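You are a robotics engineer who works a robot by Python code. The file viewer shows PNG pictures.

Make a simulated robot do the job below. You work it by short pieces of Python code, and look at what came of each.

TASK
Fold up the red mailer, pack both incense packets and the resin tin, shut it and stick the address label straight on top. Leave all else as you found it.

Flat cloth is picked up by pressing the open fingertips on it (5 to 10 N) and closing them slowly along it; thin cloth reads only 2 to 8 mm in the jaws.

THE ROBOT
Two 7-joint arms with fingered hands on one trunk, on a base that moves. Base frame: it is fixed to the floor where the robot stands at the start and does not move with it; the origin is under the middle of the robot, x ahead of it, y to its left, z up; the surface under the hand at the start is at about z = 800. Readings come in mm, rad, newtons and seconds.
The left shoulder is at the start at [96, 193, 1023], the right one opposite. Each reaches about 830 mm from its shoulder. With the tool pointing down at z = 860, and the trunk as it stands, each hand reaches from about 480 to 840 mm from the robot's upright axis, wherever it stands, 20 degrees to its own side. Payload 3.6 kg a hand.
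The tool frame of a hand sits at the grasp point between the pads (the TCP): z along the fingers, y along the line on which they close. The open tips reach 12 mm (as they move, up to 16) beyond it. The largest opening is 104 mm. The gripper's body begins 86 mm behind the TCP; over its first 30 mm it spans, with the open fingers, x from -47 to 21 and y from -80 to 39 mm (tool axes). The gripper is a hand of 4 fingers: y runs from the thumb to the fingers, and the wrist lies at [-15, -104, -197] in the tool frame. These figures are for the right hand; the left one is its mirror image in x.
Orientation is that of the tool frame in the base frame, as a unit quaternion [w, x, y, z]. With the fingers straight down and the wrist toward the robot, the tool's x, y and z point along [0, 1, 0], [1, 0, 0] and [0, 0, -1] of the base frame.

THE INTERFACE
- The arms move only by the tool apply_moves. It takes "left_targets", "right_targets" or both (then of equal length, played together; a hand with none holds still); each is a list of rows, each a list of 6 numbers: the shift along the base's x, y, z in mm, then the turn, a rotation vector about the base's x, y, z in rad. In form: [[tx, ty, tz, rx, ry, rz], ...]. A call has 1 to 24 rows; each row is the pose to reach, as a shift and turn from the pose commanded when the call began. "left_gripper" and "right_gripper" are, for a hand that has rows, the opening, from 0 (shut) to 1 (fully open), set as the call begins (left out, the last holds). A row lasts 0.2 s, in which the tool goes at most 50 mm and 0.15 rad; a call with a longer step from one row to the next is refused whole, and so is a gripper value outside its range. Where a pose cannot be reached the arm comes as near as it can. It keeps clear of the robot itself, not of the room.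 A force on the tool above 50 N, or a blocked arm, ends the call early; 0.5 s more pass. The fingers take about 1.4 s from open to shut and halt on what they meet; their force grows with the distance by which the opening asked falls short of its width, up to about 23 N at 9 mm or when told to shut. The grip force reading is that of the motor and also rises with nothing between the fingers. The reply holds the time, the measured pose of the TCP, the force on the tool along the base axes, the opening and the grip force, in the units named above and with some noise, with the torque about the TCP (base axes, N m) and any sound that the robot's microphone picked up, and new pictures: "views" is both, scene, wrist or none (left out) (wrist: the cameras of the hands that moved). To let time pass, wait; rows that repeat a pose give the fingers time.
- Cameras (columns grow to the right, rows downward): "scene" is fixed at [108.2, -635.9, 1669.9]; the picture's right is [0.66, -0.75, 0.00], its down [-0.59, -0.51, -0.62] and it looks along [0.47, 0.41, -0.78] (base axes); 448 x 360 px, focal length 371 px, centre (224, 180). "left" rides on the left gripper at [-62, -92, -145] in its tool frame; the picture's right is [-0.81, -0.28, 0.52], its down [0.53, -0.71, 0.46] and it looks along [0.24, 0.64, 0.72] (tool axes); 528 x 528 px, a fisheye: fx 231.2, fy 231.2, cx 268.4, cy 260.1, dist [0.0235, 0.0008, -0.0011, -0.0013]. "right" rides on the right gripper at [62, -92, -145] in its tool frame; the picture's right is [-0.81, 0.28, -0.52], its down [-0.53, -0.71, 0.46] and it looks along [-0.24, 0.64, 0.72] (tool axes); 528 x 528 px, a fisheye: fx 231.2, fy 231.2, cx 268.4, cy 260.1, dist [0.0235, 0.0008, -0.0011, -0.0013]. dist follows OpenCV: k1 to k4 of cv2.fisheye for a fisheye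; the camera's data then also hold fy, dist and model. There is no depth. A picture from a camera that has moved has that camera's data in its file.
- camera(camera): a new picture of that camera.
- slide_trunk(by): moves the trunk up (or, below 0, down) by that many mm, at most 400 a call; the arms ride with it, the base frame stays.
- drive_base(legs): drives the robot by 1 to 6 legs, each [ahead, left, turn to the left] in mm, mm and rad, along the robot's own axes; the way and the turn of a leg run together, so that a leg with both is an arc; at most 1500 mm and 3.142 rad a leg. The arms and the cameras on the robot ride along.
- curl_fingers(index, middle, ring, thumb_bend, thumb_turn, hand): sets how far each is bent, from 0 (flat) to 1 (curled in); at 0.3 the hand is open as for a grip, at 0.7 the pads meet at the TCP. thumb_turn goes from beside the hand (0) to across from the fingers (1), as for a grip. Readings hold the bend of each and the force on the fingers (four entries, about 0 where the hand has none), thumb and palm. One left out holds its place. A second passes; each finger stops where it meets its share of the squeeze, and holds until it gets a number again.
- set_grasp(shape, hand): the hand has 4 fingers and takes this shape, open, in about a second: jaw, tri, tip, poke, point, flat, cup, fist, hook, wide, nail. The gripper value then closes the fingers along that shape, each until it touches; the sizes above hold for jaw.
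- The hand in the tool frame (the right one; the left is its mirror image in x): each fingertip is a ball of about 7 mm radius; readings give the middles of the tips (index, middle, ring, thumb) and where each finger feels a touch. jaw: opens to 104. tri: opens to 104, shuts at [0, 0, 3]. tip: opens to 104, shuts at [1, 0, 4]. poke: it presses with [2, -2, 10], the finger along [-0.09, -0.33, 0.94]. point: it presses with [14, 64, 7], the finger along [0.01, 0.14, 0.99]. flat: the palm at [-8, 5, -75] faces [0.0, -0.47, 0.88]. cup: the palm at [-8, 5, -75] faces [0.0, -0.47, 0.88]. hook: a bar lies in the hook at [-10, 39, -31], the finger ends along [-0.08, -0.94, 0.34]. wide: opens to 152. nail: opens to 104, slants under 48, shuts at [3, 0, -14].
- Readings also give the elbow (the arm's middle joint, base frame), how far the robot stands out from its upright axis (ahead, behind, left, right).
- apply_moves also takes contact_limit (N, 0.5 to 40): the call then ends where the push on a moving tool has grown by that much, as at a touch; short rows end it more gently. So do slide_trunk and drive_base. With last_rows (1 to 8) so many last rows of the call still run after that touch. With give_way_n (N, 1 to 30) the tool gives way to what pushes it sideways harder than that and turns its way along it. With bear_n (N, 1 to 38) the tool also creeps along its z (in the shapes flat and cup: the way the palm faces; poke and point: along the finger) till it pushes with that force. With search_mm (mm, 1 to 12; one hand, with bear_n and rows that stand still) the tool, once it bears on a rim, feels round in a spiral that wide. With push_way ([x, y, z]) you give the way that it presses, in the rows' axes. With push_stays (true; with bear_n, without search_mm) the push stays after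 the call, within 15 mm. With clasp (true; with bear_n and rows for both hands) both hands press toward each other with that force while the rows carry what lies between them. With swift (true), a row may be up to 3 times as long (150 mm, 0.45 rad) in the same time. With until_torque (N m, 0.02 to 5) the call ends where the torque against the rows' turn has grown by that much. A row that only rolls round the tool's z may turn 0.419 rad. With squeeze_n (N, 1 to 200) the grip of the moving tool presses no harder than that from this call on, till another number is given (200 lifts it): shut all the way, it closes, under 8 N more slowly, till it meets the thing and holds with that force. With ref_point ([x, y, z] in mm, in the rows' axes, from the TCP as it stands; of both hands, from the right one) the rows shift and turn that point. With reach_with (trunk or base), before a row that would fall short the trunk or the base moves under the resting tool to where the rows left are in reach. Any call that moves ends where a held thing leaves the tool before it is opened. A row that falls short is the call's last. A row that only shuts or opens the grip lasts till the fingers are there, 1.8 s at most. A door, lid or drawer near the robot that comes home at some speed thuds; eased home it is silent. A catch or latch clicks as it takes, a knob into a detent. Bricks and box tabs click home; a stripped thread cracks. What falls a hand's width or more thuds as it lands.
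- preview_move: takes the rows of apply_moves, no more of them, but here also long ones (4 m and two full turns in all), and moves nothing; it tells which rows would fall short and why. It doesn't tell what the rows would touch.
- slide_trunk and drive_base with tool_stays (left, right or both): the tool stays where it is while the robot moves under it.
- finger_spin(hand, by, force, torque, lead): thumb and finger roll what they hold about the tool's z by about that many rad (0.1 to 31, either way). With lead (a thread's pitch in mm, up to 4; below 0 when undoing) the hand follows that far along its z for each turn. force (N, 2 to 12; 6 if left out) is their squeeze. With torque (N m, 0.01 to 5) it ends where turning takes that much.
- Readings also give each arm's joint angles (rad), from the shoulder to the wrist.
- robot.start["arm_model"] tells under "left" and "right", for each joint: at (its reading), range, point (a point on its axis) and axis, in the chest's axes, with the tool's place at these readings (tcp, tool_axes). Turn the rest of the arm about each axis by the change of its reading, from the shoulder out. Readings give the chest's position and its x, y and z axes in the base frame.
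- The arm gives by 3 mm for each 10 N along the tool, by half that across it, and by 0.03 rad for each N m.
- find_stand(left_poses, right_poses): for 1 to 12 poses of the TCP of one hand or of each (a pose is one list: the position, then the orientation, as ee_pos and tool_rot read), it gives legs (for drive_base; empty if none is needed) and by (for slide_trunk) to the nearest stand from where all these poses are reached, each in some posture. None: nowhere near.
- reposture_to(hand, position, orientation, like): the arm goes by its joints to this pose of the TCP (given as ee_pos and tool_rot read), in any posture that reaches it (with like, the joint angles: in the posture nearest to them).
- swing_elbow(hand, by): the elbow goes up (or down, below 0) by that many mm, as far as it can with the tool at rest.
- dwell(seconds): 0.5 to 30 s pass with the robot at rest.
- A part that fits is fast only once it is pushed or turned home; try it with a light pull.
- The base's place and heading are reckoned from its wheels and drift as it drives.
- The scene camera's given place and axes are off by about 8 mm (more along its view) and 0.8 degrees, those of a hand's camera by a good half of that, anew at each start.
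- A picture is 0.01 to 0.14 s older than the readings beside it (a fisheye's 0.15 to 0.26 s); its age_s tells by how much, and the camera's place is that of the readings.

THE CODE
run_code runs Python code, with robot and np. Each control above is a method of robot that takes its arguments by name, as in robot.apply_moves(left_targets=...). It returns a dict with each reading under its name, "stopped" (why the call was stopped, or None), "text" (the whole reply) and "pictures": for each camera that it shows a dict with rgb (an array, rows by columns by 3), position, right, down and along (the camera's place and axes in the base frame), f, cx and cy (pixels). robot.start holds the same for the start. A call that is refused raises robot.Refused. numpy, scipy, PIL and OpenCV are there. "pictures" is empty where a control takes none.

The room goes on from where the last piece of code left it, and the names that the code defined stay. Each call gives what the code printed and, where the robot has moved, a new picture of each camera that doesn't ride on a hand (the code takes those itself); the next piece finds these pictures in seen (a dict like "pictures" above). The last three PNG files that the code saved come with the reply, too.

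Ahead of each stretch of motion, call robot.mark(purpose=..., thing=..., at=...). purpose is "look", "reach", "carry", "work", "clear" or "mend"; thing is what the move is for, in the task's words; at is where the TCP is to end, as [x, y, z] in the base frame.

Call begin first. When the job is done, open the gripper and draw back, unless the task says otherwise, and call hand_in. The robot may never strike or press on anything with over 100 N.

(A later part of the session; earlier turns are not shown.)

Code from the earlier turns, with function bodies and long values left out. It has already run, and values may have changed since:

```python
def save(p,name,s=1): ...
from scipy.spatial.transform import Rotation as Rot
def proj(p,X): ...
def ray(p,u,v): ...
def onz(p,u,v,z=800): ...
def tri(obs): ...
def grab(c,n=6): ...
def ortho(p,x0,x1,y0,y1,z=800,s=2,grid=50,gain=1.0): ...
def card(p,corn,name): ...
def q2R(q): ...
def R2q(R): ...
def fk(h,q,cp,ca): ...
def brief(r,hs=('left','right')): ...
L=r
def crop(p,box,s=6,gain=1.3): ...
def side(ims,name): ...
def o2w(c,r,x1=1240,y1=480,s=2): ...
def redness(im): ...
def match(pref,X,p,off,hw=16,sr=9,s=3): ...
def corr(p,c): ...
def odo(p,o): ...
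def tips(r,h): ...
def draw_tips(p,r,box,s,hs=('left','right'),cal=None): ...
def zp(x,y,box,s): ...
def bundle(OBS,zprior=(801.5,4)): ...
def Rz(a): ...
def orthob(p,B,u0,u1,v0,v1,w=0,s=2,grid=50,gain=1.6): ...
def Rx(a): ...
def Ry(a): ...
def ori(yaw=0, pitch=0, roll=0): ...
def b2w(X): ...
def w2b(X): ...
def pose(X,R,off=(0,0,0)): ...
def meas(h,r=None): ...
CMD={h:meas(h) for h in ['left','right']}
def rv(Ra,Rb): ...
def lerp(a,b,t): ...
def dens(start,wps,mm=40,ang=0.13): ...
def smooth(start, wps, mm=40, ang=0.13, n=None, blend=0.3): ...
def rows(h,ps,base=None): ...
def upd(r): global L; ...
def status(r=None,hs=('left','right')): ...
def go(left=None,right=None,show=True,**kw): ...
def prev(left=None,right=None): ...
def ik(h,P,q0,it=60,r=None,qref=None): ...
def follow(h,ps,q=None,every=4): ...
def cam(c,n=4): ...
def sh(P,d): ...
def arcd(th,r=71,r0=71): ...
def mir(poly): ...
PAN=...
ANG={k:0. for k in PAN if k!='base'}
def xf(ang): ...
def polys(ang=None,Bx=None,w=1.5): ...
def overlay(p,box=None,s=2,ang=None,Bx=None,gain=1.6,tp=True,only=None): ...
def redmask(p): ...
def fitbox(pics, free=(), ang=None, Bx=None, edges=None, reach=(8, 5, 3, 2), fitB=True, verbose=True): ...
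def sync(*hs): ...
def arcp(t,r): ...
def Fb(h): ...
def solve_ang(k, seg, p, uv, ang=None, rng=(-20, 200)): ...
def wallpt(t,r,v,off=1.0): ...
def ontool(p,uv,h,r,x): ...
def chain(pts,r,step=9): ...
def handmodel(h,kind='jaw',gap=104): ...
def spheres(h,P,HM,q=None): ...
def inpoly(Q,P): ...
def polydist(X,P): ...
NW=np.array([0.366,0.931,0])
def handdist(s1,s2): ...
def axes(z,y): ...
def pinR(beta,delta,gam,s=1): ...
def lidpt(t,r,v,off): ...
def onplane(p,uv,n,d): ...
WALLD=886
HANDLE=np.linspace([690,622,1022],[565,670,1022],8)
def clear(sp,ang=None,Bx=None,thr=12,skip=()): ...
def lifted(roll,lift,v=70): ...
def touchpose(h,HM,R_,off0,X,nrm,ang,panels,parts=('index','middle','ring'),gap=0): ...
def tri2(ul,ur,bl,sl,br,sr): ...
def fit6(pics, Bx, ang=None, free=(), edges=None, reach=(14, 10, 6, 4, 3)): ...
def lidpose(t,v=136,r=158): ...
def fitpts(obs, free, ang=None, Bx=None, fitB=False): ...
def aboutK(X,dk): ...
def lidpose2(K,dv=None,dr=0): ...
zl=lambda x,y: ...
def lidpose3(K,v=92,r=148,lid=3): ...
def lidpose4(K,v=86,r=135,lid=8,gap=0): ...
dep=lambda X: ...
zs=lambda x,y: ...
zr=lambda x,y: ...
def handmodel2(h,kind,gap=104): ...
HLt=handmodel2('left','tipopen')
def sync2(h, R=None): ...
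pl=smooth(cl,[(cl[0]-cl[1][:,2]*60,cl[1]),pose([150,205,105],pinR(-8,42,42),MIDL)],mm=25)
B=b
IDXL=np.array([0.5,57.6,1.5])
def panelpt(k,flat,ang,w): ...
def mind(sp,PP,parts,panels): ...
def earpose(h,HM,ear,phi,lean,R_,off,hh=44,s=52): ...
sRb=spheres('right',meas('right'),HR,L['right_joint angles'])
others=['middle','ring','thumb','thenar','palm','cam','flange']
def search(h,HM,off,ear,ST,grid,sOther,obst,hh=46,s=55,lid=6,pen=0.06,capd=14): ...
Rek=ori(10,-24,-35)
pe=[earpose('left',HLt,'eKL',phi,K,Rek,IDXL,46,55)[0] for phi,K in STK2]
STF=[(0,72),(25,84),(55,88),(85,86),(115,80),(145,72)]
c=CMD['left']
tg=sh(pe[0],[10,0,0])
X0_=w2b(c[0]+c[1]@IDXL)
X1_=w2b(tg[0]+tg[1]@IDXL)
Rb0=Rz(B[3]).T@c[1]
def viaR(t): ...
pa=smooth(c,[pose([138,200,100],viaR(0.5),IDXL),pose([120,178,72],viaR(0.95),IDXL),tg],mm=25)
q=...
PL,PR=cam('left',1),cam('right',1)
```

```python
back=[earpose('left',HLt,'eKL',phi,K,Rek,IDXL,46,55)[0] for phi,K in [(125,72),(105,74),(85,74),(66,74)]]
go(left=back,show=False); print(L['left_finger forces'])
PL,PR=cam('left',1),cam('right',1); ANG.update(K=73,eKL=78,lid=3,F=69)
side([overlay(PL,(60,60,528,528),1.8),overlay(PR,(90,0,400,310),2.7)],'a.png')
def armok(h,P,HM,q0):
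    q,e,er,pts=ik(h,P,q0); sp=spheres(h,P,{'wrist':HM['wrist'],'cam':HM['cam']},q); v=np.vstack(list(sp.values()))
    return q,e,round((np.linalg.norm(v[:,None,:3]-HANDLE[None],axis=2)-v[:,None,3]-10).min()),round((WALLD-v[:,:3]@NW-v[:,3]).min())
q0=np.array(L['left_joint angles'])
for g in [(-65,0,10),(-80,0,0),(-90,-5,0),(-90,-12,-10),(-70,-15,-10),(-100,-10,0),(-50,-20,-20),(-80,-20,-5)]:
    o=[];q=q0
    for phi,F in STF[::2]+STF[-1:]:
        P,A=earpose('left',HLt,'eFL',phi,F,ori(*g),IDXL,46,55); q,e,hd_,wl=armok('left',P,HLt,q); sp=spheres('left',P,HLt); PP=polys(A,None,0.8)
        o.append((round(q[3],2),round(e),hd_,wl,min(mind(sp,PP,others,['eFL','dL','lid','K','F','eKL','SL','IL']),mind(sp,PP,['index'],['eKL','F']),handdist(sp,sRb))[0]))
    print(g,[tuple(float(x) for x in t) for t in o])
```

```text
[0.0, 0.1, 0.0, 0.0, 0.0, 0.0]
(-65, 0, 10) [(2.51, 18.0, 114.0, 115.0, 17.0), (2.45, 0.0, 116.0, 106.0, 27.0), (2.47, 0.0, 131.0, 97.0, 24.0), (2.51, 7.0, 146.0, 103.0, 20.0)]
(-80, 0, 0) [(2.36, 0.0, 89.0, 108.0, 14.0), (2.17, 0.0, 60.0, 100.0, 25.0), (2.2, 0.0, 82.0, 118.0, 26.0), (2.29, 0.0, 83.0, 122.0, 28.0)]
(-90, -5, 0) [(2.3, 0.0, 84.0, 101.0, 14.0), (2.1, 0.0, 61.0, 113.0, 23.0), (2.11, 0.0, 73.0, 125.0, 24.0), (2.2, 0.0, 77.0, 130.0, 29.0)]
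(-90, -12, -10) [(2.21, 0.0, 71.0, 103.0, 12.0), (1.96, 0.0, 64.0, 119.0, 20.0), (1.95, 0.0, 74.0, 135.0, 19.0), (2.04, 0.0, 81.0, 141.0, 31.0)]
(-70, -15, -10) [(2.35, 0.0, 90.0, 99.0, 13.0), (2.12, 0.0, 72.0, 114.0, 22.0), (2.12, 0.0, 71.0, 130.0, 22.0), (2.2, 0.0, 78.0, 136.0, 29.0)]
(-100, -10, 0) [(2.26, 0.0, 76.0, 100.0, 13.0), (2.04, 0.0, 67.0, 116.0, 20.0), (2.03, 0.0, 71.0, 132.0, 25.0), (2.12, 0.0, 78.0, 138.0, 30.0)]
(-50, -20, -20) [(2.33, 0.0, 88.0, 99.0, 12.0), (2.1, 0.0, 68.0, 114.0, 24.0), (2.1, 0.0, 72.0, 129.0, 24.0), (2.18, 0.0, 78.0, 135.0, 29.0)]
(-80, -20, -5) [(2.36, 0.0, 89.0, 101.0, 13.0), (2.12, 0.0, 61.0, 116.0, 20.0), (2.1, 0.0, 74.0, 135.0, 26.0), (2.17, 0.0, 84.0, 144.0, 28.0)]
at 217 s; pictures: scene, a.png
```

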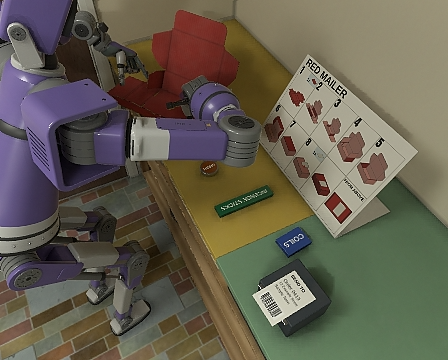

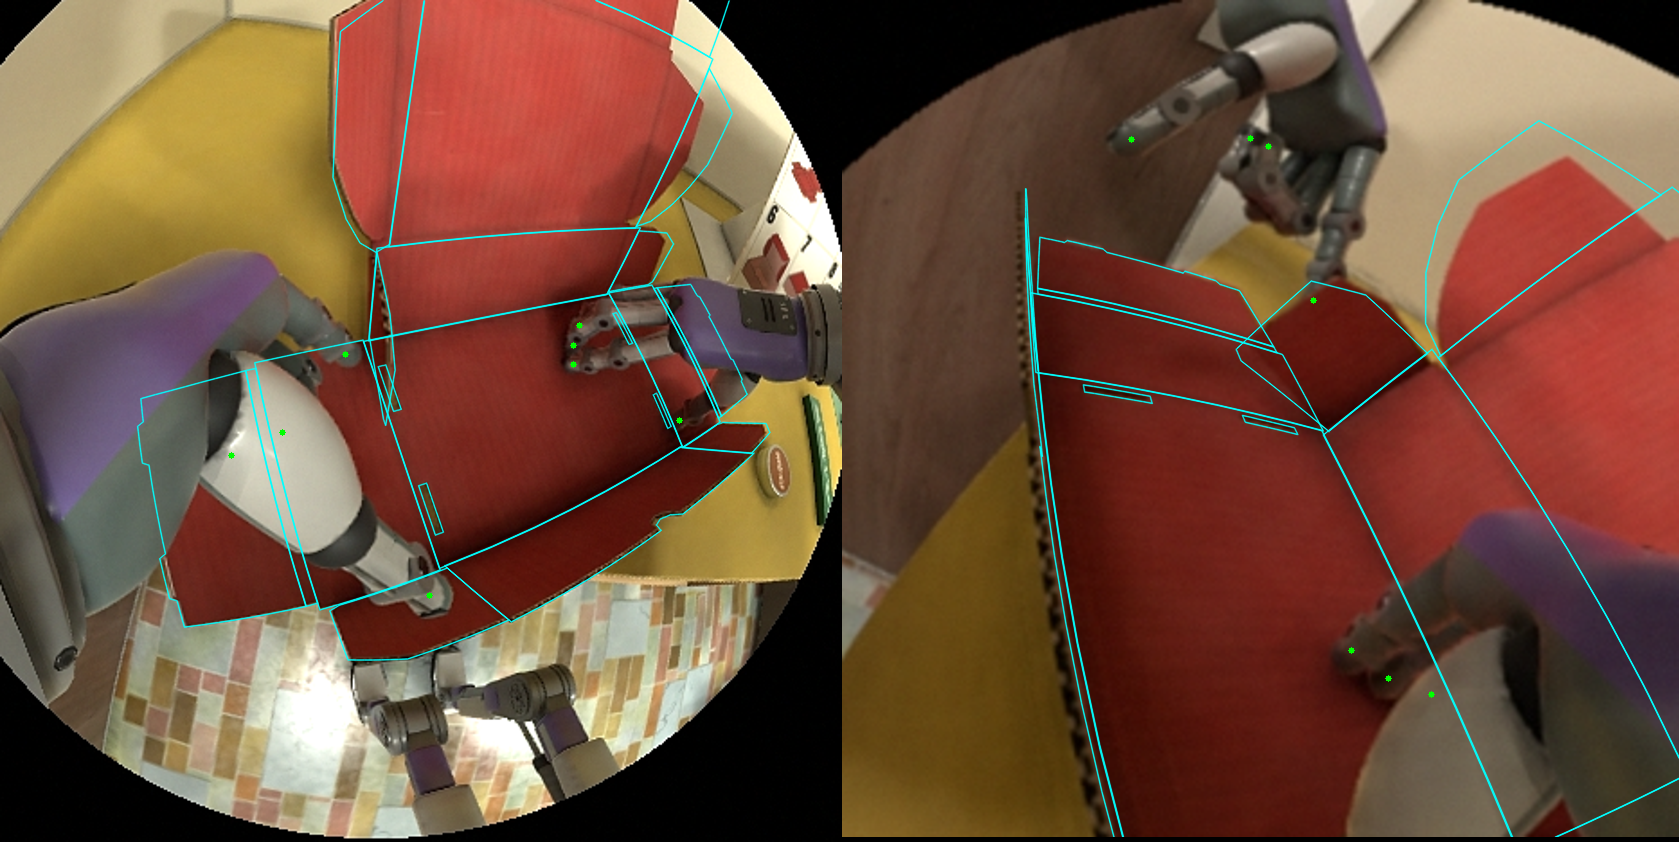

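```python
import inspect, time
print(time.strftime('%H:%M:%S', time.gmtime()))
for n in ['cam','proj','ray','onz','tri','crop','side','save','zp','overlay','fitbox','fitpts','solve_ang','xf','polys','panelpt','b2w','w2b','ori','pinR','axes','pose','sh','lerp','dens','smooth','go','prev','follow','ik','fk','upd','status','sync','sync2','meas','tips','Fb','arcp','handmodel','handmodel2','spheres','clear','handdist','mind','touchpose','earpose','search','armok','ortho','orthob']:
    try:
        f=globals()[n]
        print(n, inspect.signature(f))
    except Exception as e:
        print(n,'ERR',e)
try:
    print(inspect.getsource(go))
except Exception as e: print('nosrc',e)
print(PAN)
print(ANG,B)
pl=cam('left','l0'); pr=cam('right','r0'); ps=cam('scene','s0')
```

```text
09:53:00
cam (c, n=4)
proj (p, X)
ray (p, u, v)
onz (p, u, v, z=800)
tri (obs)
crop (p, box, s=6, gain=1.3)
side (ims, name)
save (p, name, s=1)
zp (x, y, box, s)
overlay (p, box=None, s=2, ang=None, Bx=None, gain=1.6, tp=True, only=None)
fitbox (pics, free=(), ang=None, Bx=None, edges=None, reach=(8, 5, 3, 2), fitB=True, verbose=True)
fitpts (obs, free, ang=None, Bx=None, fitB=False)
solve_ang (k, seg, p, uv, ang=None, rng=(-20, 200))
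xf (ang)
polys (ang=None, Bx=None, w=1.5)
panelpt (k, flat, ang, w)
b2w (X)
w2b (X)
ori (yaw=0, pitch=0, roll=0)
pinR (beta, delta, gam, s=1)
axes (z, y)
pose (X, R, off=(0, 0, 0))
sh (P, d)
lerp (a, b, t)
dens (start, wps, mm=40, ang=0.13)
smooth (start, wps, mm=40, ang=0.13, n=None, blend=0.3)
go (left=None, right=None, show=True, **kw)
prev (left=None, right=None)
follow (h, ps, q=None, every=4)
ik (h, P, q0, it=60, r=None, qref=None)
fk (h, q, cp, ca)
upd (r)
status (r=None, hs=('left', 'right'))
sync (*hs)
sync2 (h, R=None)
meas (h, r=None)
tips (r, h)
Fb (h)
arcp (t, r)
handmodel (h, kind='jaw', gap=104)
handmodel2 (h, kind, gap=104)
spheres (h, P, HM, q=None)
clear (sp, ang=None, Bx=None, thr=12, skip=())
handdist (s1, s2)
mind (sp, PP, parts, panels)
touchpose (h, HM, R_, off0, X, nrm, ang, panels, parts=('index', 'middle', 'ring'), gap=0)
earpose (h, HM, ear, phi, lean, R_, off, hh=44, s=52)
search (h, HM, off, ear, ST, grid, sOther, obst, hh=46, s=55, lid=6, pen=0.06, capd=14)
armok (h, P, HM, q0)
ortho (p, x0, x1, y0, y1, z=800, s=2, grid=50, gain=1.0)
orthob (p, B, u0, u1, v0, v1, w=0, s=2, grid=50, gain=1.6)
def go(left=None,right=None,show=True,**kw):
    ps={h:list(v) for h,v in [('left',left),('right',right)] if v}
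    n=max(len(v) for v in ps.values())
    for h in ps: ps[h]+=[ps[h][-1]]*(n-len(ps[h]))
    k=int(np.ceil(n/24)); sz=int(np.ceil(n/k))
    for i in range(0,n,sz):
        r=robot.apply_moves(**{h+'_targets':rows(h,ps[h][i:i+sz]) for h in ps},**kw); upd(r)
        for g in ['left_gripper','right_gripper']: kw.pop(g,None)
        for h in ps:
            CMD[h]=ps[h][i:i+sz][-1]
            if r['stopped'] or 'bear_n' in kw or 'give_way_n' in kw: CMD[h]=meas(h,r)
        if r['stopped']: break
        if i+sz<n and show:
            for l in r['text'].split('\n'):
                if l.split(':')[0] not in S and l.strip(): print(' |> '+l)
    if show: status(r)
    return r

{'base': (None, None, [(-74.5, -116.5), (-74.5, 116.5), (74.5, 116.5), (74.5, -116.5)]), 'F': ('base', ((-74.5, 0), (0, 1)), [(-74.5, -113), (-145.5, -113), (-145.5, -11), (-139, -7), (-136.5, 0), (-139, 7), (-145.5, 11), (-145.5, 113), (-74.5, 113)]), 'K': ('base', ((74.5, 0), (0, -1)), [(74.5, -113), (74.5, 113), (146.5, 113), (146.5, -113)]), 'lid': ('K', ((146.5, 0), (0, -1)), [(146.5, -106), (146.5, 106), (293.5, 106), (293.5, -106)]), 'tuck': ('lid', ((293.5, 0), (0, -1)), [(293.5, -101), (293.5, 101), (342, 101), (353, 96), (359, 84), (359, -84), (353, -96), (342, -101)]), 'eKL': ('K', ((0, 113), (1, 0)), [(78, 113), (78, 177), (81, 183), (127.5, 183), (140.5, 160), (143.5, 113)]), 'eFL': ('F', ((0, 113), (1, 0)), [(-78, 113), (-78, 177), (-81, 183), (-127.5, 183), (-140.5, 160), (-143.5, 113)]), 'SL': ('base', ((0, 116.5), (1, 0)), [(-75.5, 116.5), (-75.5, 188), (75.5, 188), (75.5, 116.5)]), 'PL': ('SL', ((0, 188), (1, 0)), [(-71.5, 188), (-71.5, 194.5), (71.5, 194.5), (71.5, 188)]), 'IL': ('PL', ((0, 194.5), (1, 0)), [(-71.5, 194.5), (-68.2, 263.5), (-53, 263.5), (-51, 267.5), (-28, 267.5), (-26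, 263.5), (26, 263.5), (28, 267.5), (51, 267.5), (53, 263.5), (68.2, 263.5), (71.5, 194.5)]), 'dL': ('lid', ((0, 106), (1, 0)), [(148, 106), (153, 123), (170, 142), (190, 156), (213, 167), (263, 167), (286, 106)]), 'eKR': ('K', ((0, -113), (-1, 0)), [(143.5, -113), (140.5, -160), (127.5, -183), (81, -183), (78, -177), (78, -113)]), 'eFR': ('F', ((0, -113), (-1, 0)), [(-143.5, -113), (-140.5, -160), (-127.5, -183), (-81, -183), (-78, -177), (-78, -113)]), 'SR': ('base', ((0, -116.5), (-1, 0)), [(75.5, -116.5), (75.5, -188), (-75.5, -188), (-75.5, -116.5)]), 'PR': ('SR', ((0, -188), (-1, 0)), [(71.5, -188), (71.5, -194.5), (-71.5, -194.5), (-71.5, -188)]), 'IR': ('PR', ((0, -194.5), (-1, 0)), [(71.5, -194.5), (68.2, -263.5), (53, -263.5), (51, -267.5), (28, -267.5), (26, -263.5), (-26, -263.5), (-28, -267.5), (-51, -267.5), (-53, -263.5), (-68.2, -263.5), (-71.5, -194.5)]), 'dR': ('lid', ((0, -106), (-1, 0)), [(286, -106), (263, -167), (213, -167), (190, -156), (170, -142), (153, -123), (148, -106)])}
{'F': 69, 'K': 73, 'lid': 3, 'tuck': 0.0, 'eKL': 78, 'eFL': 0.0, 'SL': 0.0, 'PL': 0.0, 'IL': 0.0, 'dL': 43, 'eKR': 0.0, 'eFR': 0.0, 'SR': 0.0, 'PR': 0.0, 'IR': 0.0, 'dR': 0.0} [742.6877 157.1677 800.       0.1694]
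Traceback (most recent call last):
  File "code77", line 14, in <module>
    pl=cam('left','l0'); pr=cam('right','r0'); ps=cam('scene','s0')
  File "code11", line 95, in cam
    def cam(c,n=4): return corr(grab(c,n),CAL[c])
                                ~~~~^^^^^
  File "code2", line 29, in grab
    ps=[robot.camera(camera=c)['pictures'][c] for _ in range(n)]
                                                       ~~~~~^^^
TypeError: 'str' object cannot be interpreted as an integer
at 217 s; pictures: none, as the robot has not moved
```

```python
pl=cam('left'); pr=cam('right'); ps=cam('scene')
save(pl,'a.png',2); save(pr,'b.png',2); save(ps,'c.png',2)
status()
```

```text
t=215.7 stopped=None
 left: box=[-11.2 148.1  78.7] err=[-0.1 -0.4 -0.1] rerr=0.007 F=[-0.7 -0.5 -0.5] T=[-0.01, -0.01, 0.0] gap=93.0 ff=[0.0, 0.1, 0.0, 0.0, 0.0, 0.0]
   tips=[[42.9, 143.5, 57.5], [-1.9, 183.2, 109.5], [-4.9, 201.0, 107.3], [-67.7, 150.6, 96.3]] q=[0.72, 1.32, -0.36, 2.21, 1.33, -0.94, 1.17] elb=[-242.  496.  254.]
 right: box=[-15.  -74.   11.7] err=[ 0.6  1.  -1.5] rerr=0.012 F=[ 0.9 -0.9 18.1] T=[-0.01, -0.04, 0.03] gap=95.6 ff=[0.0, 9.1, 0.0, 0.0, 8.3, 0.0]
   tips=[[19.0, -26.6, 11.2], [33.6, -37.6, 9.1], [46.0, -47.8, 14.5], [-54.4, -117.2, 9.0]] q=[1.89, 0.71, -1.74, 1.94, -2.05, 0.7, -2.82] elb=[-242. -389.  277.]
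 | right_still pressing with: 18
 | right_touch: [-, [-8.3, 61.3, 10.8], -, [2.1, -64.1, 7.2]]
 | left joints allow a turn about the tool's z of: [3.665, -2.269]
at 225 s; pictures: a.png, b.png, c.png
```

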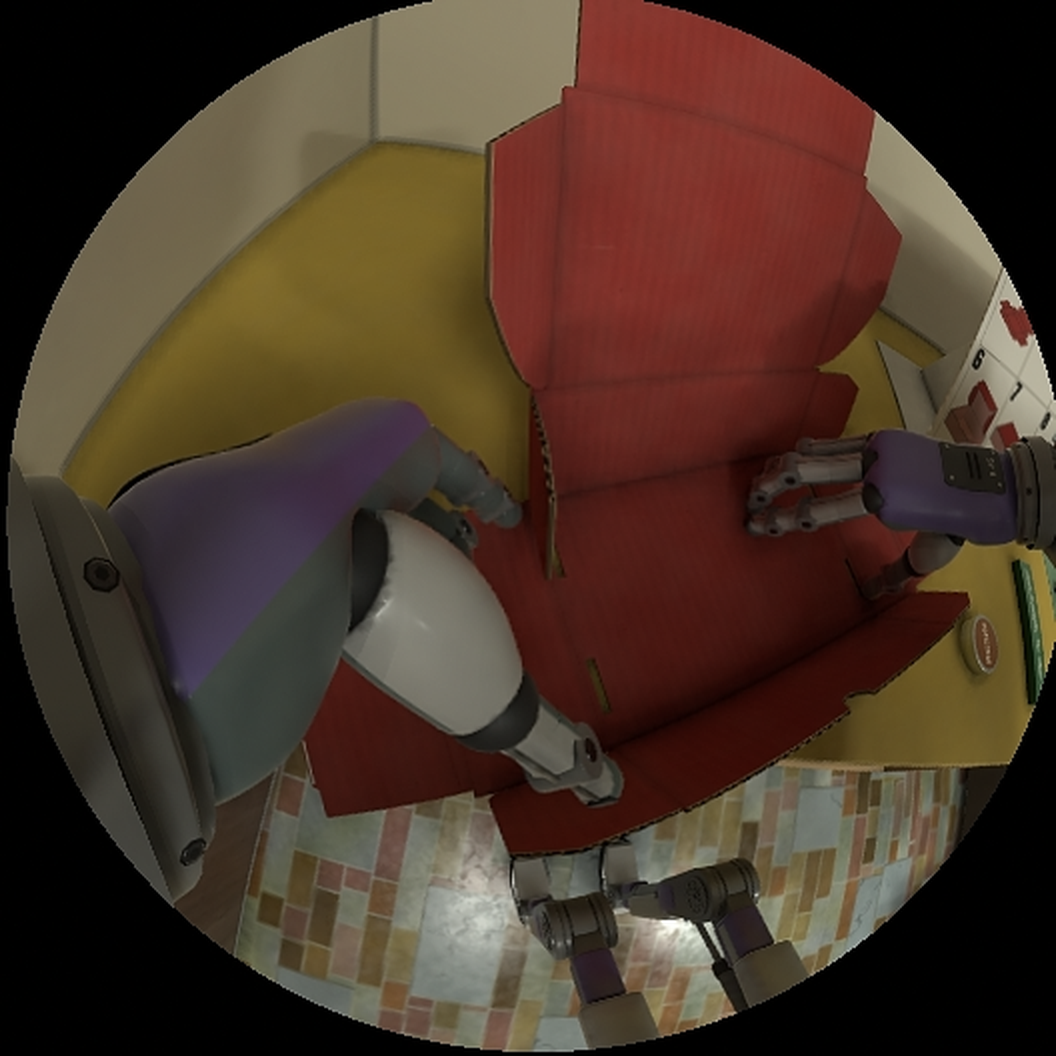

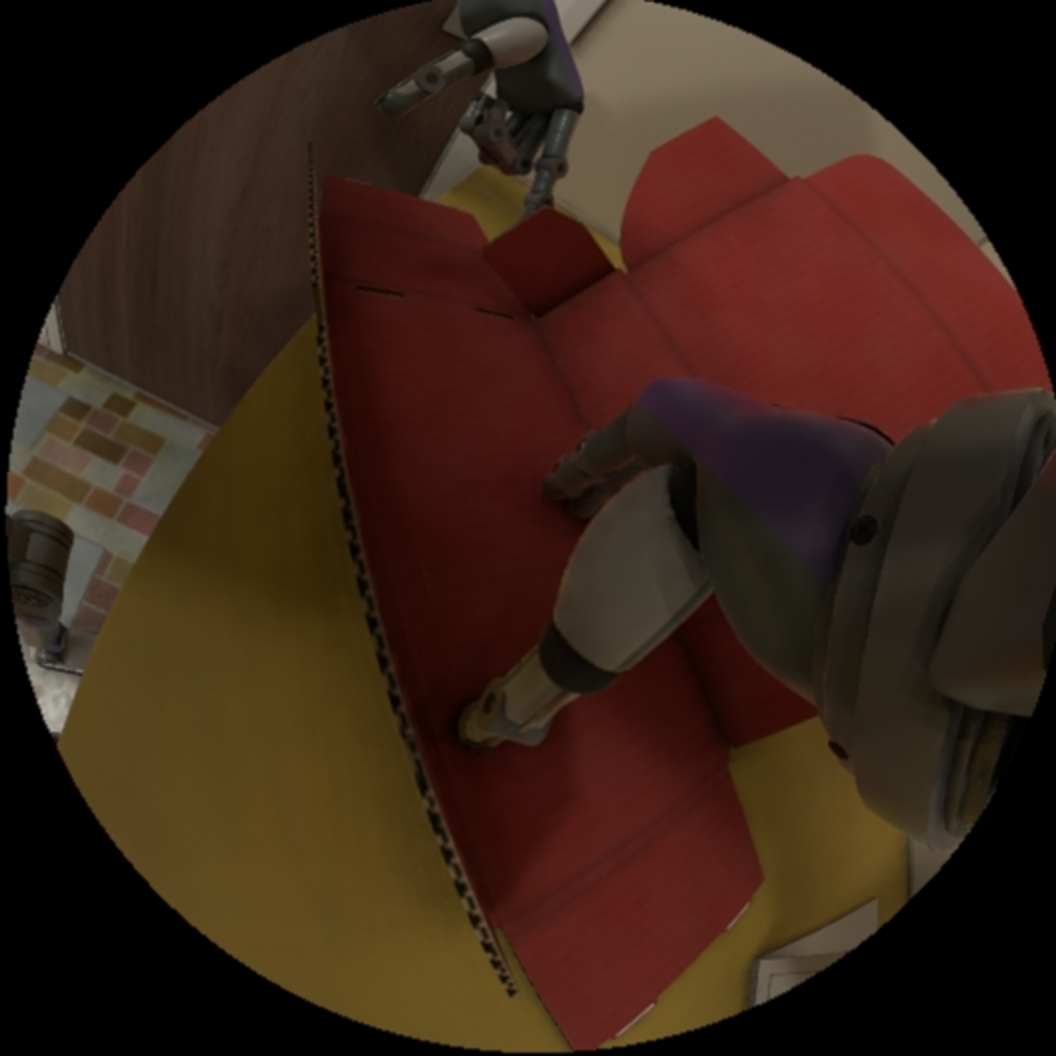

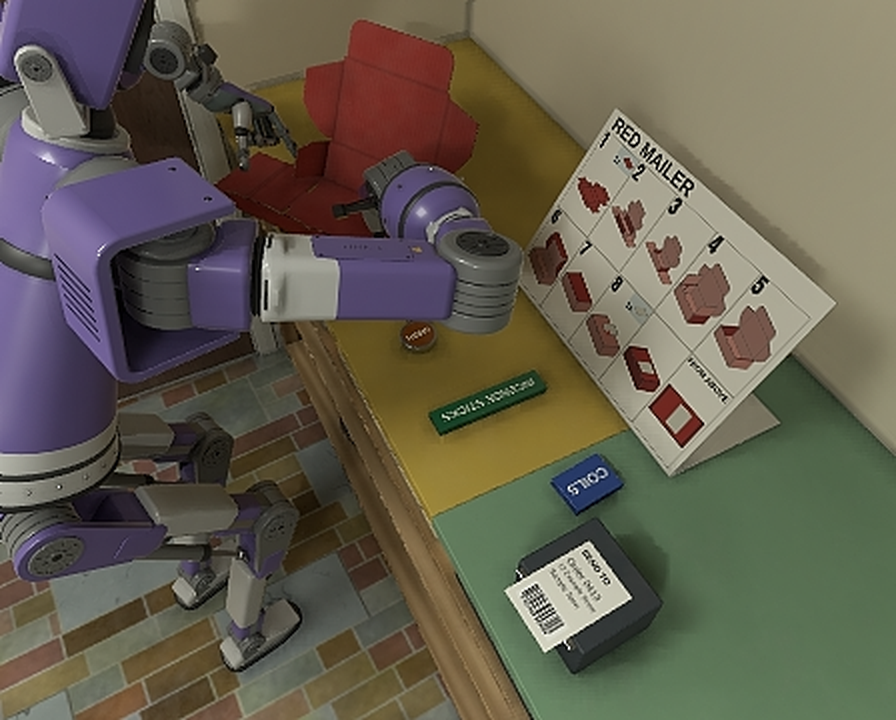

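```python
a,b=fitbox([pl,pr],free=('F','K','lid','eKL','dL','eFL'))
side([overlay(pl,s=2,ang=a,Bx=b)],'a.png')
print(others)
STF=[(0,72),(25,84),(55,88),(85,86),(115,80),(145,72)]
for g in [(-70,-15,-10),(-50,-20,-20),(-80,0,0),(-60,-15,-15),(-40,-20,-25)]:
    print(g); q=np.array(L['left_joint angles'])
    for phi,F in STF:
        P,A=earpose('left',HLt,'eFL',phi,F,ori(*g),IDXL,46,55)
        q,e,dh,dw=armok('left',P,HLt,q)
        sp=spheres('left',P,HLt,q)
        print('  ',phi,w2b(P[0]+P[1]@IDXL).round(0),'e',round(e),'handle',dh,'wall',dw,clear(sp,A,thr=12),handdist(sp,sRb))
```

```text
n [146, 171] med 0.38 B [740.8573 156.9668 800.       0.1678] {'F': np.float64(70.5), 'K': np.float64(66.2), 'lid': np.float64(2.6), 'eKL': np.float64(80.4), 'dL': np.float64(49.7), 'eFL': np.float64(0.9)}
['middle', 'ring', 'thumb', 'thenar', 'palm', 'cam', 'flange']
(-70, -15, -10)
   0 [-102.  168.   41.] e 0 handle 90 wall 99 index-eFL:0 (214, 'index', 'index')
   25 [-66. 167.  48.] e 0 handle 73 wall 104 index-eFL:0 (198, 'index', 'index')
   55 [-36. 152.  49.] e 0 handle 71 wall 113 index-eFL:0 (175, 'index', 'index')
   85 [-24. 127.  51.] e 0 handle 66 wall 121 index-eFL:0 (149, 'index', 'index')
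   115 [-29.  98.  56.] e 0 handle 69 wall 129 index-eFL:0 (123, 'index', 'index')
   145 [-51.  73.  57.] e 0 handle 76 wall 135 index-eFL:0 (108, 'index', 'index')
(-50, -20, -20)
   0 [-105.  168.   40.] e 0 handle 88 wall 99 index-eFL:0 (215, 'index', 'index')
   25 [-67. 168.  48.] e 0 handle 69 wall 104 index-eFL:0 (200, 'index', 'index')
   55 [-37. 153.  49.] e 0 handle 67 wall 113 index-eFL:0 (176, 'index', 'index')
   85 [-24. 127.  51.] e 0 handle 68 wall 121 index-eFL:0 (149, 'index', 'index')
   115 [-29.  98.  56.] e 0 handle 71 wall 129 index-eFL:0 (123, 'index', 'index')
   145 [-51.  73.  57.] e 0 handle 77 wall 135 index-eFL:0 (108, 'index', 'index')
(-80, 0, 0)
   0 [-99. 168.  42.] e 0 handle 89 wall 108 index-eFL:0 (213, 'index', 'index')
   25 [-65. 167.  48.] e 0 handle 74 wall 102 index-eFL:0 (198, 'index', 'index')
   55 [-36. 152.  49.] e 0 handle 60 wall 100 index-eFL:0 (175, 'index', 'index')
   85 [-24. 127.  51.] e 0 handle 66 wall 109 index-eFL:0 (149, 'index', 'index')
   115 [-29.  98.  56.] e 0 handle 79 wall 114 index-eFL:0 (123, 'index', 'index')
   145 [-51.  73.  57.] e 0 handle 79 wall 118 index-eFL:0 (108, 'index', 'index')
(-60, -15, -15)
   0 [-103.  168.   40.] e 0 handle 92 wall 99 index-eFL:0 (215, 'index', 'index')
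   25 [-66. 167.  48.] e 0 handle 71 wall 102 index-eFL:0 (199, 'index', 'index')
   55 [-36. 152.  49.] e 0 handle 69 wall 113 index-eFL:0 (175, 'index', 'index')
   85 [-24. 127.  51.] e 0 handle 70 wall 121 index-eFL:0 (149, 'index', 'index')
   115 [-29.  98.  56.] e 0 handle 72 wall 128 index-eFL:0 (123, 'index', 'index')
   145 [-51.  73.  57.] e 0 handle 77 wall 134 index-eFL:0 (108, 'index', 'index')
(-40, -20, -25)
   0 [-105.  168.   40.] e 0 handle 91 wall 102 index-eFL:0 (215, 'index', 'index')
   25 [-67. 168.  48.] e 0 handle 69 wall 99 index-eFL:0 (200, 'index', 'index')
   55 [-36. 152.  49.] e 0 handle 64 wall 114 index-eFL:0 (175, 'index', 'index')
   85 [-24. 127.  51.] e 0 handle 75 wall 121 index-eFL:0 (149, 'index', 'index')
   115 [-29.  98.  56.] e 0 handle 76 wall 127 index-eFL:0 (123, 'index', 'index')
   145 [-51.  73.  57.] e 0 handle 81 wall 133 index-eFL:0 (108, 'index', 'index')
at 225 s; pictures: a.png
```

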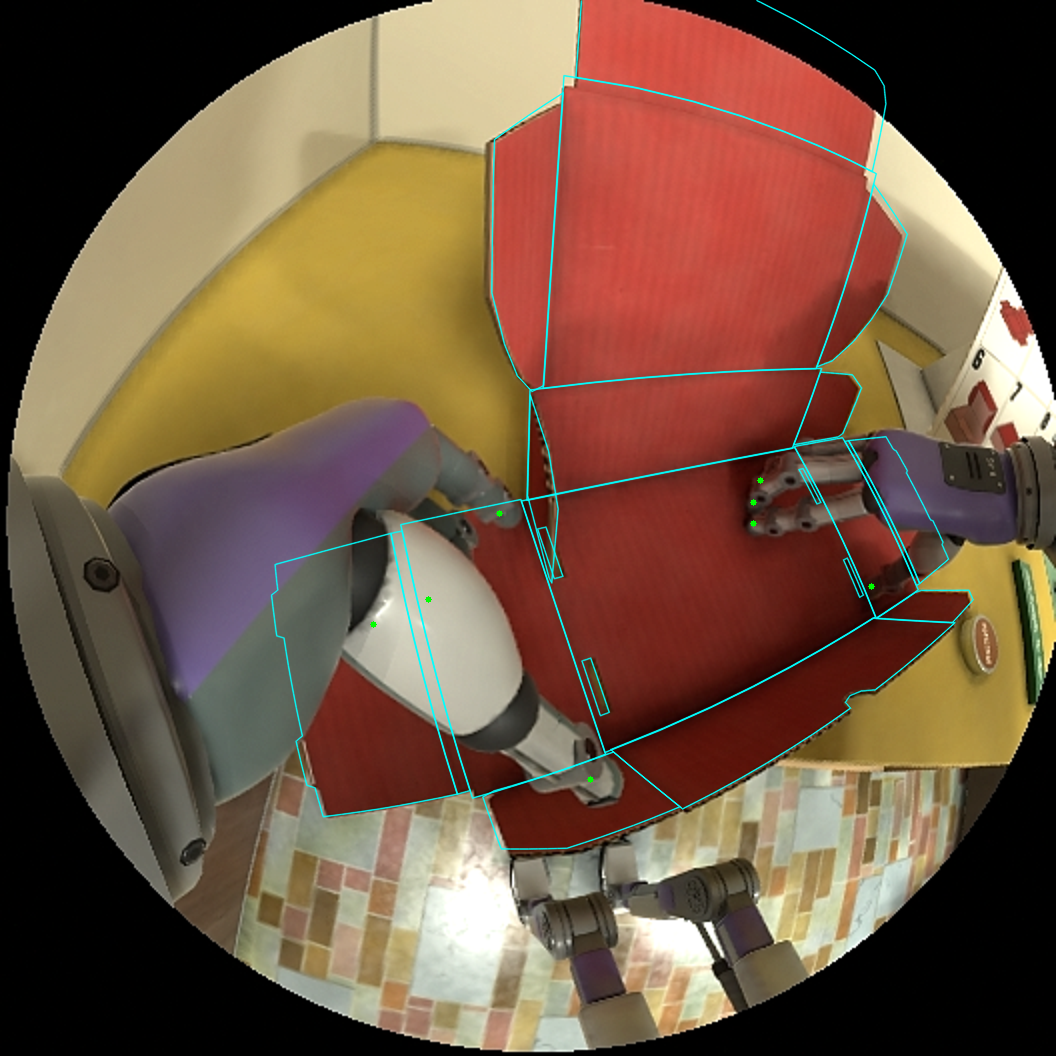

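```python
B[:]=[741.6,157.0,800,0.168]; ANG.update(F=70,K=67,lid=2.5,eKL=80,dL=48)
g1=(-60,-15,-15); R1=ori(*g1)
c0=CMD['left']; Rb0=Rz(B[3]).T@c0[1]
def mixR(Ra,Rb,t): return Rot.from_rotvec(rv(Ra,Rb)*t).as_matrix()@Ra
wps=[pose([25,160,85],mixR(Rb0,R1,0.15),IDXL),pose([-60,172,100],mixR(Rb0,R1,0.6),IDXL),pose([-124,170,88],R1,IDXL),pose([-116,168,42],R1,IDXL)]
pa=smooth(c0,wps,mm=30,ang=0.12)
q=np.array(L['left_joint angles']); ok=True
for P in pa:
    q,e,dh,dw=armok('left',P,HLt,q); sp=spheres('left',P,HLt,q)
    print(w2b(P[0]+P[1]@IDXL).round(0),round(e),dh,dw,clear(sp,ANG,thr=10))
prev(left=pa)
```

```text
[ 32. 154.  74.] 0 71 101 
[ 18. 159.  84.] 0 76 99 
[  2. 163.  89.] 0 85 99 
[-15. 165.  93.] 0 95 103 
[-32. 167.  96.] 0 103 107 
[-49. 169.  97.] 0 110 110 
[-65. 170.  97.] 0 116 112 
[-81. 170.  96.] 0 120 114 
[-96. 170.  94.] 0 124 114 
[-110.  170.   88.] 0 126 113 
[-120.  169.   69.] 0 119 108 
[-116.  168.   42.] 0 101 102 
every row is in reach
left fingertips at the last pose, as now bent (base frame): [[599.0, 302.0, 842.0], [588.0, 355.0, 900.0], [601.0, 367.0, 904.0], [533.0, 394.0, 871.0]]
at 228 s; pictures: scene
```

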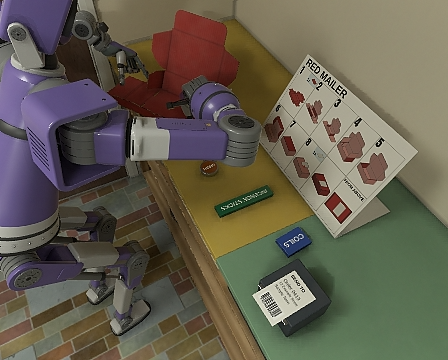

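```python
STF=[(0,71),(12,78),(25,83),(40,86),(55,87),(70,87),(85,86),(100,83),(115,80),(130,76),(145,72)]
E=[earpose('left',HLt,'eFL',phi,F,R1,IDXL,46,55)[0] for phi,F in STF]
robot.mark(purpose='reach',thing='front-left ear of the red mailer',at=E[0][0].tolist())
r=go(left=pa,show=False)
print(r['stopped'],Fb('left'))
robot.mark(purpose='work',thing='front-left ear of the red mailer',at=E[-1][0].tolist())
r=go(left=dens(CMD['left'],E[:7],mm=12))
pl=cam('left',2); pr=cam('right',2)
A=dict(ANG,F=86,eFL=85)
side([overlay(pl,s=2,ang=A)],'a.png'); side([overlay(pr,s=2,ang=A)],'b.png')
```

```text
None [-0.3275  0.4613  0.4   ]
t=235.3 stopped=None
 left: box=[-49.1 176.7  66.9] err=[-0.9 -0.2  0.1] rerr=0.003 F=[0.1 1.3 0.7] T=[0.01, 0.0, 0.01] gap=99.9 ff=[0.8, 0.0, 0.0, 0.0, 0.0, 0.1]
   tips=[[-31.7, 137.2, 49.7], [-26.9, 179.9, 108.9], [-12.2, 189.7, 112.9], [-75.3, 228.4, 79.3]] q=[1.01, 1.13, -0.48, 2.09, 1.54, -1.43, -0.06] elb=[-203.  464.  218.]
 right: box=[-13.1 -73.4  12.1] err=[ 1.3  1.6 -1.1] rerr=0.009 F=[-0.4 -1.3 17.4] T=[0.02, -0.11, 0.02] gap=94.5 ff=[0.0, 9.8, 0.1, 0.1, 8.2, 0.1]
   tips=[[20.8, -26.0, 11.8], [35.5, -37.0, 9.7], [47.9, -47.2, 15.1], [-52.4, -116.7, 9.2]] q=[1.89, 0.71, -1.74, 1.94, -2.05, 0.7, -2.82] elb=[-242. -392.  276.]
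 | left_touch: [[-5.6, 52.6, 1.9], -, -, -]
 | right_still pressing with: 18
 | right_touch: [-, [-8.4, 61.6, 11.9], -, [3.6, -65.1, 8.1]]
 | left joints allow a turn about the tool's z of: [2.967, -2.793]
at 238 s; pictures: scene, a.png, b.png
```

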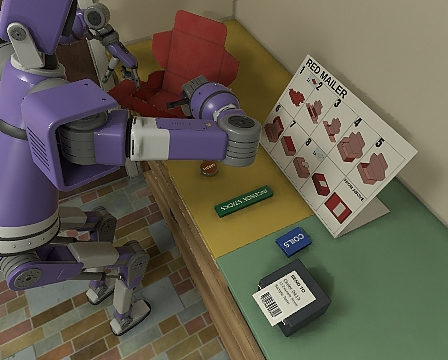

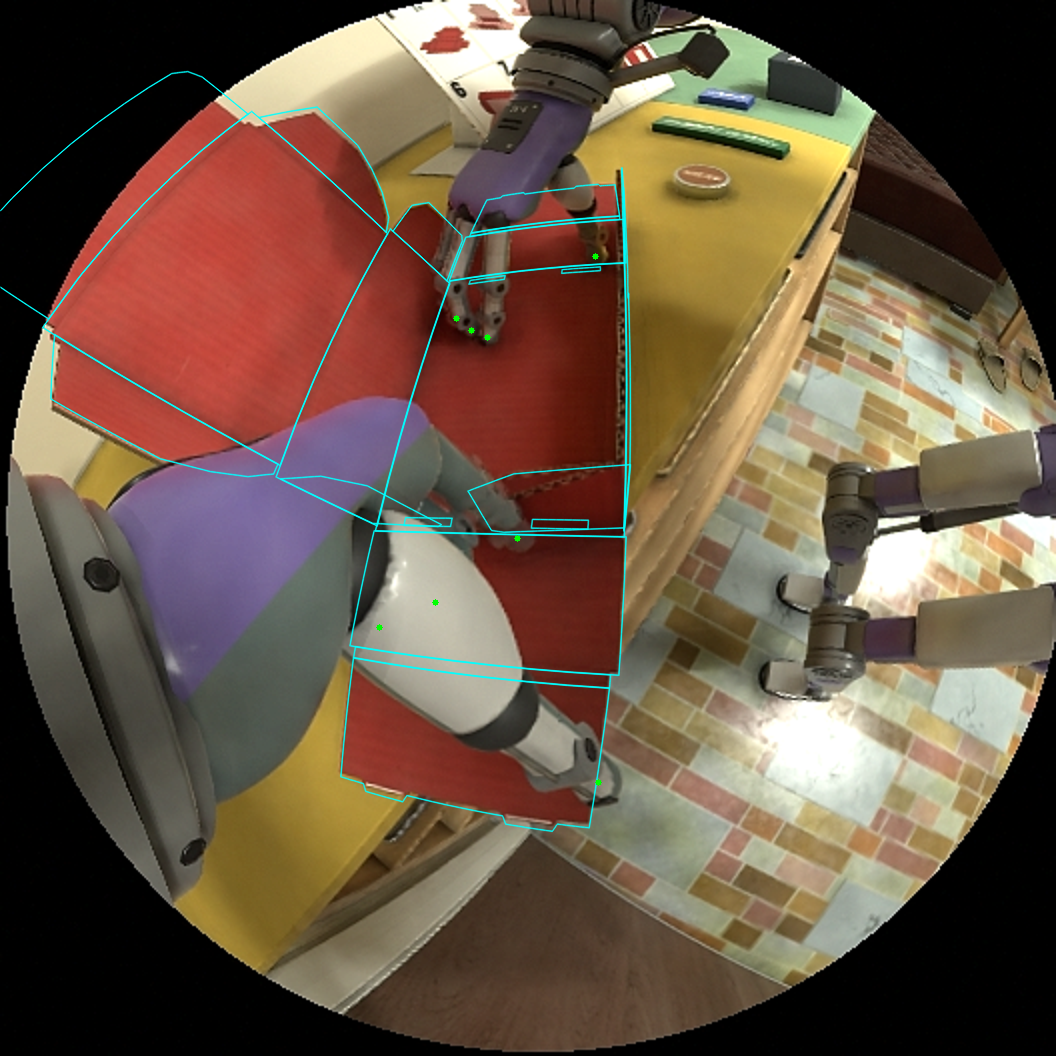

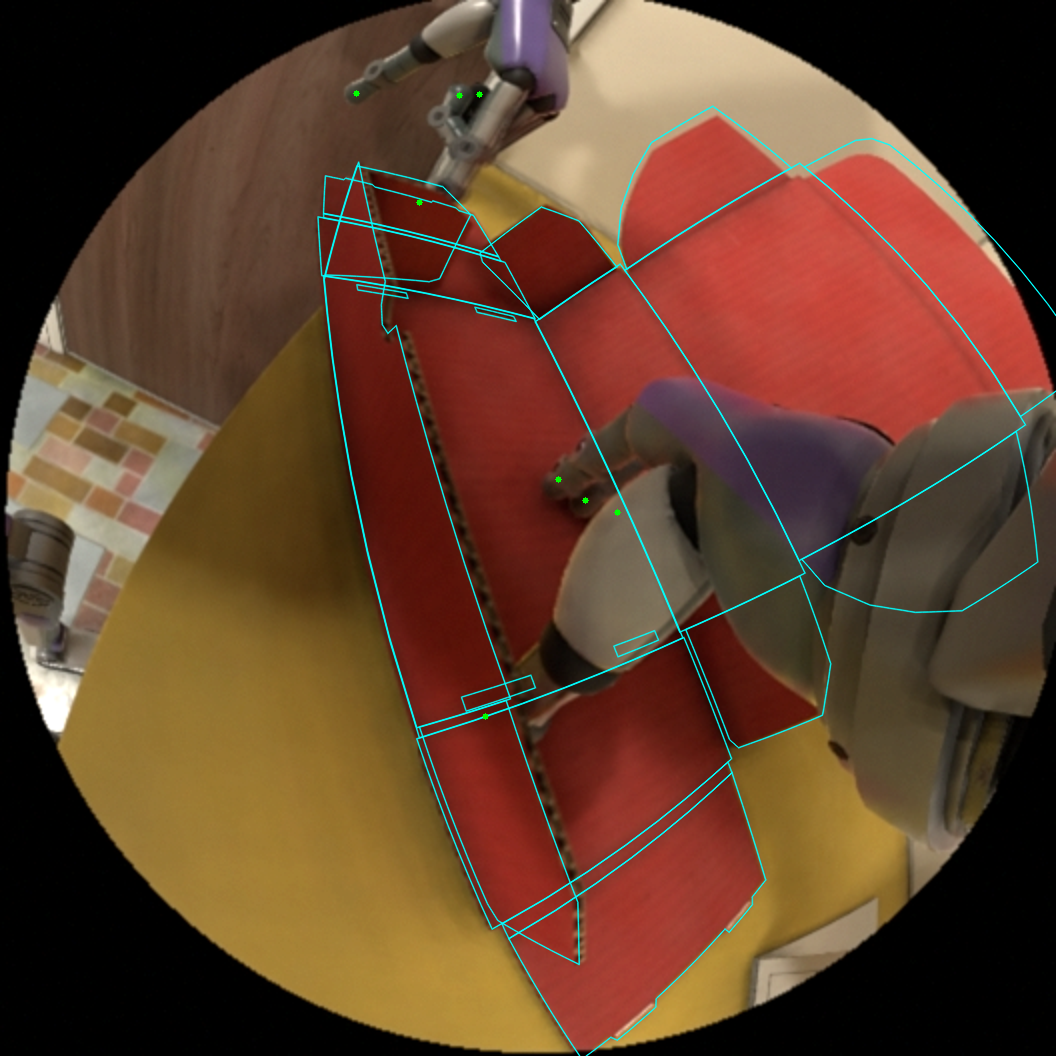

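```python
print(L['left_fingertips'], IDXL, [k for k in L if 'left' in k]); print(L.get('left_bend'))
print(w2b(CMD['left'][0]+CMD['left'][1]@IDXL), w2b(E[6][0]+E[6][1]@IDXL), HLt['index'])
side([crop(pl,(200,200,340,300),6,2.2),crop(pr,(150,60,290,160),6,2.2)],'a.png')
```

```text
[[-0.1, 46.1, 6.2], [9.2, -3.7, -46.6], [25.2, -7.0, -54.5], [0.0, -59.2, 2.5]] [ 0.5 57.6  1.5] ['left_ee_pos', 'left_tool_rot', 'left_contact_force', 'left_wrist_torque', 'left_finger_gap', 'left_gripper_force', 'left_shape', 'left_bend', 'left_finger forces', 'left_fingertips', 'left_touch', 'left_joint angles', 'left_elbow', "left joints allow a turn about the tool's z of", 'trunk travel left (down, up)']
[0.36, 0.93, 0.95, 0.33, 0.97]
[-23.8688 127.1578  50.8528] [-23.8688 127.1578  50.8528] [[-10.   30.  -79.    8.3]
 [ -9.   33.4 -70.6   8.3]
 [ -8.   36.8 -62.2   8.3]
 [ -7.   40.2 -53.8   8.3]
 [ -6.   43.6 -45.4   8.3]
 [ -5.   47.  -37.    8.3]
 [ -3.5  50.  -25.    8.3]
 [ -2.   53.  -13.    8.3]
 [  0.5  57.6   1.5   8.3]]
at 238 s; pictures: a.png
```

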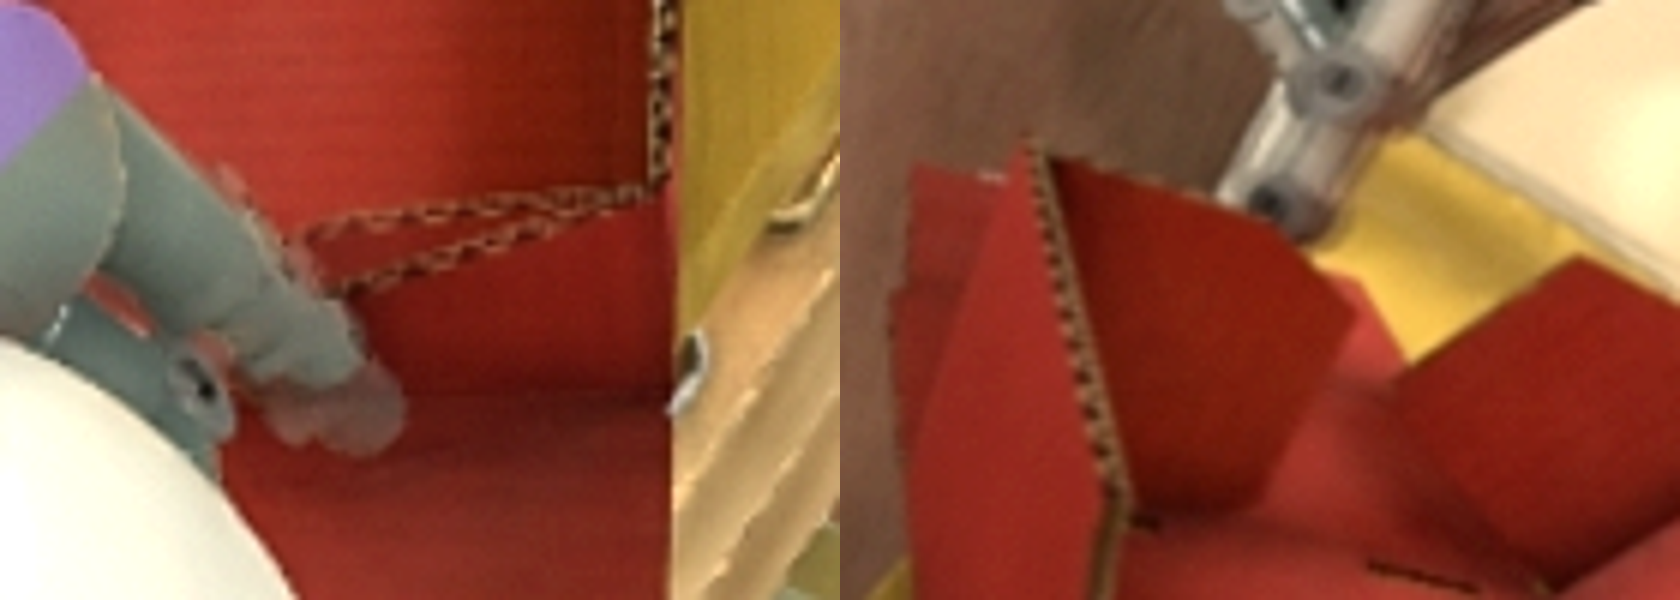

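```python
STF2=[(100,84),(115,81),(130,77),(142,73),(152,71)]
E2=[earpose('left',HLt,'eFL',phi,F,R1,IDXL,46,52)[0] for phi,F in STF2]
r=go(left=dens(CMD['left'],E2,mm=10))
print(L['left_fingertips'])
pl=cam('left',1); pr=cam('right',1)
A=dict(ANG,F=75,eFL=140)
side([overlay(pl,(150,130,400,380),4,ang=A,gain=2),overlay(pr,(100,20,350,270),4,ang=A,gain=2)],'a.png')
```

```text
t=242.4 stopped=None
 left: box=[-83.  120.   70.6] err=[-0.1 -1.3 -0.7] rerr=0.005 F=[-0.  -0.6  0.8] T=[-0.01, -0.04, 0.05] gap=90.7 ff=[0.7, 0.0, 0.1, 0.0, 0.1, 0.0]
   tips=[[-63.9, 79.6, 54.4], [-60.8, 123.2, 112.6], [-46.1, 133.1, 116.6], [-109.3, 171.6, 82.9]] q=[1.07, 1.0, -0.57, 2.24, 1.42, -1.48, 0.17] elb=[-188.  438.  196.]
 right: box=[-13.  -73.4  12.2] err=[ 1.3  1.7 -1. ] rerr=0.012 F=[-2.  -0.4 18.3] T=[0.03, -0.12, 0.0] gap=94.7 ff=[0.0, 10.1, 0.0, 0.0, 7.8, 0.2]
   tips=[[20.9, -25.9, 11.6], [35.5, -36.9, 9.5], [47.9, -47.1, 14.8], [-52.1, -116.7, 9.7]] q=[1.89, 0.71, -1.74, 1.94, -2.05, 0.7, -2.82] elb=[-242. -392.  276.]
 | left_touch: [[-4.2, 53.5, 11.4], -, -, -]
 | right_still pressing with: 18
 | right_touch: [-, [-7.9, 62.3, 12.1], -, [3.1, -64.6, 7.0]]
 | left joints allow a turn about the tool's z of: [3.316, -2.967]
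[[0.5, 47.3, 4.7], [9.2, -3.7, -46.6], [25.2, -7.0, -54.5], [0.0, -59.2, 2.5]]
at 244 s; pictures: scene, a.png
```

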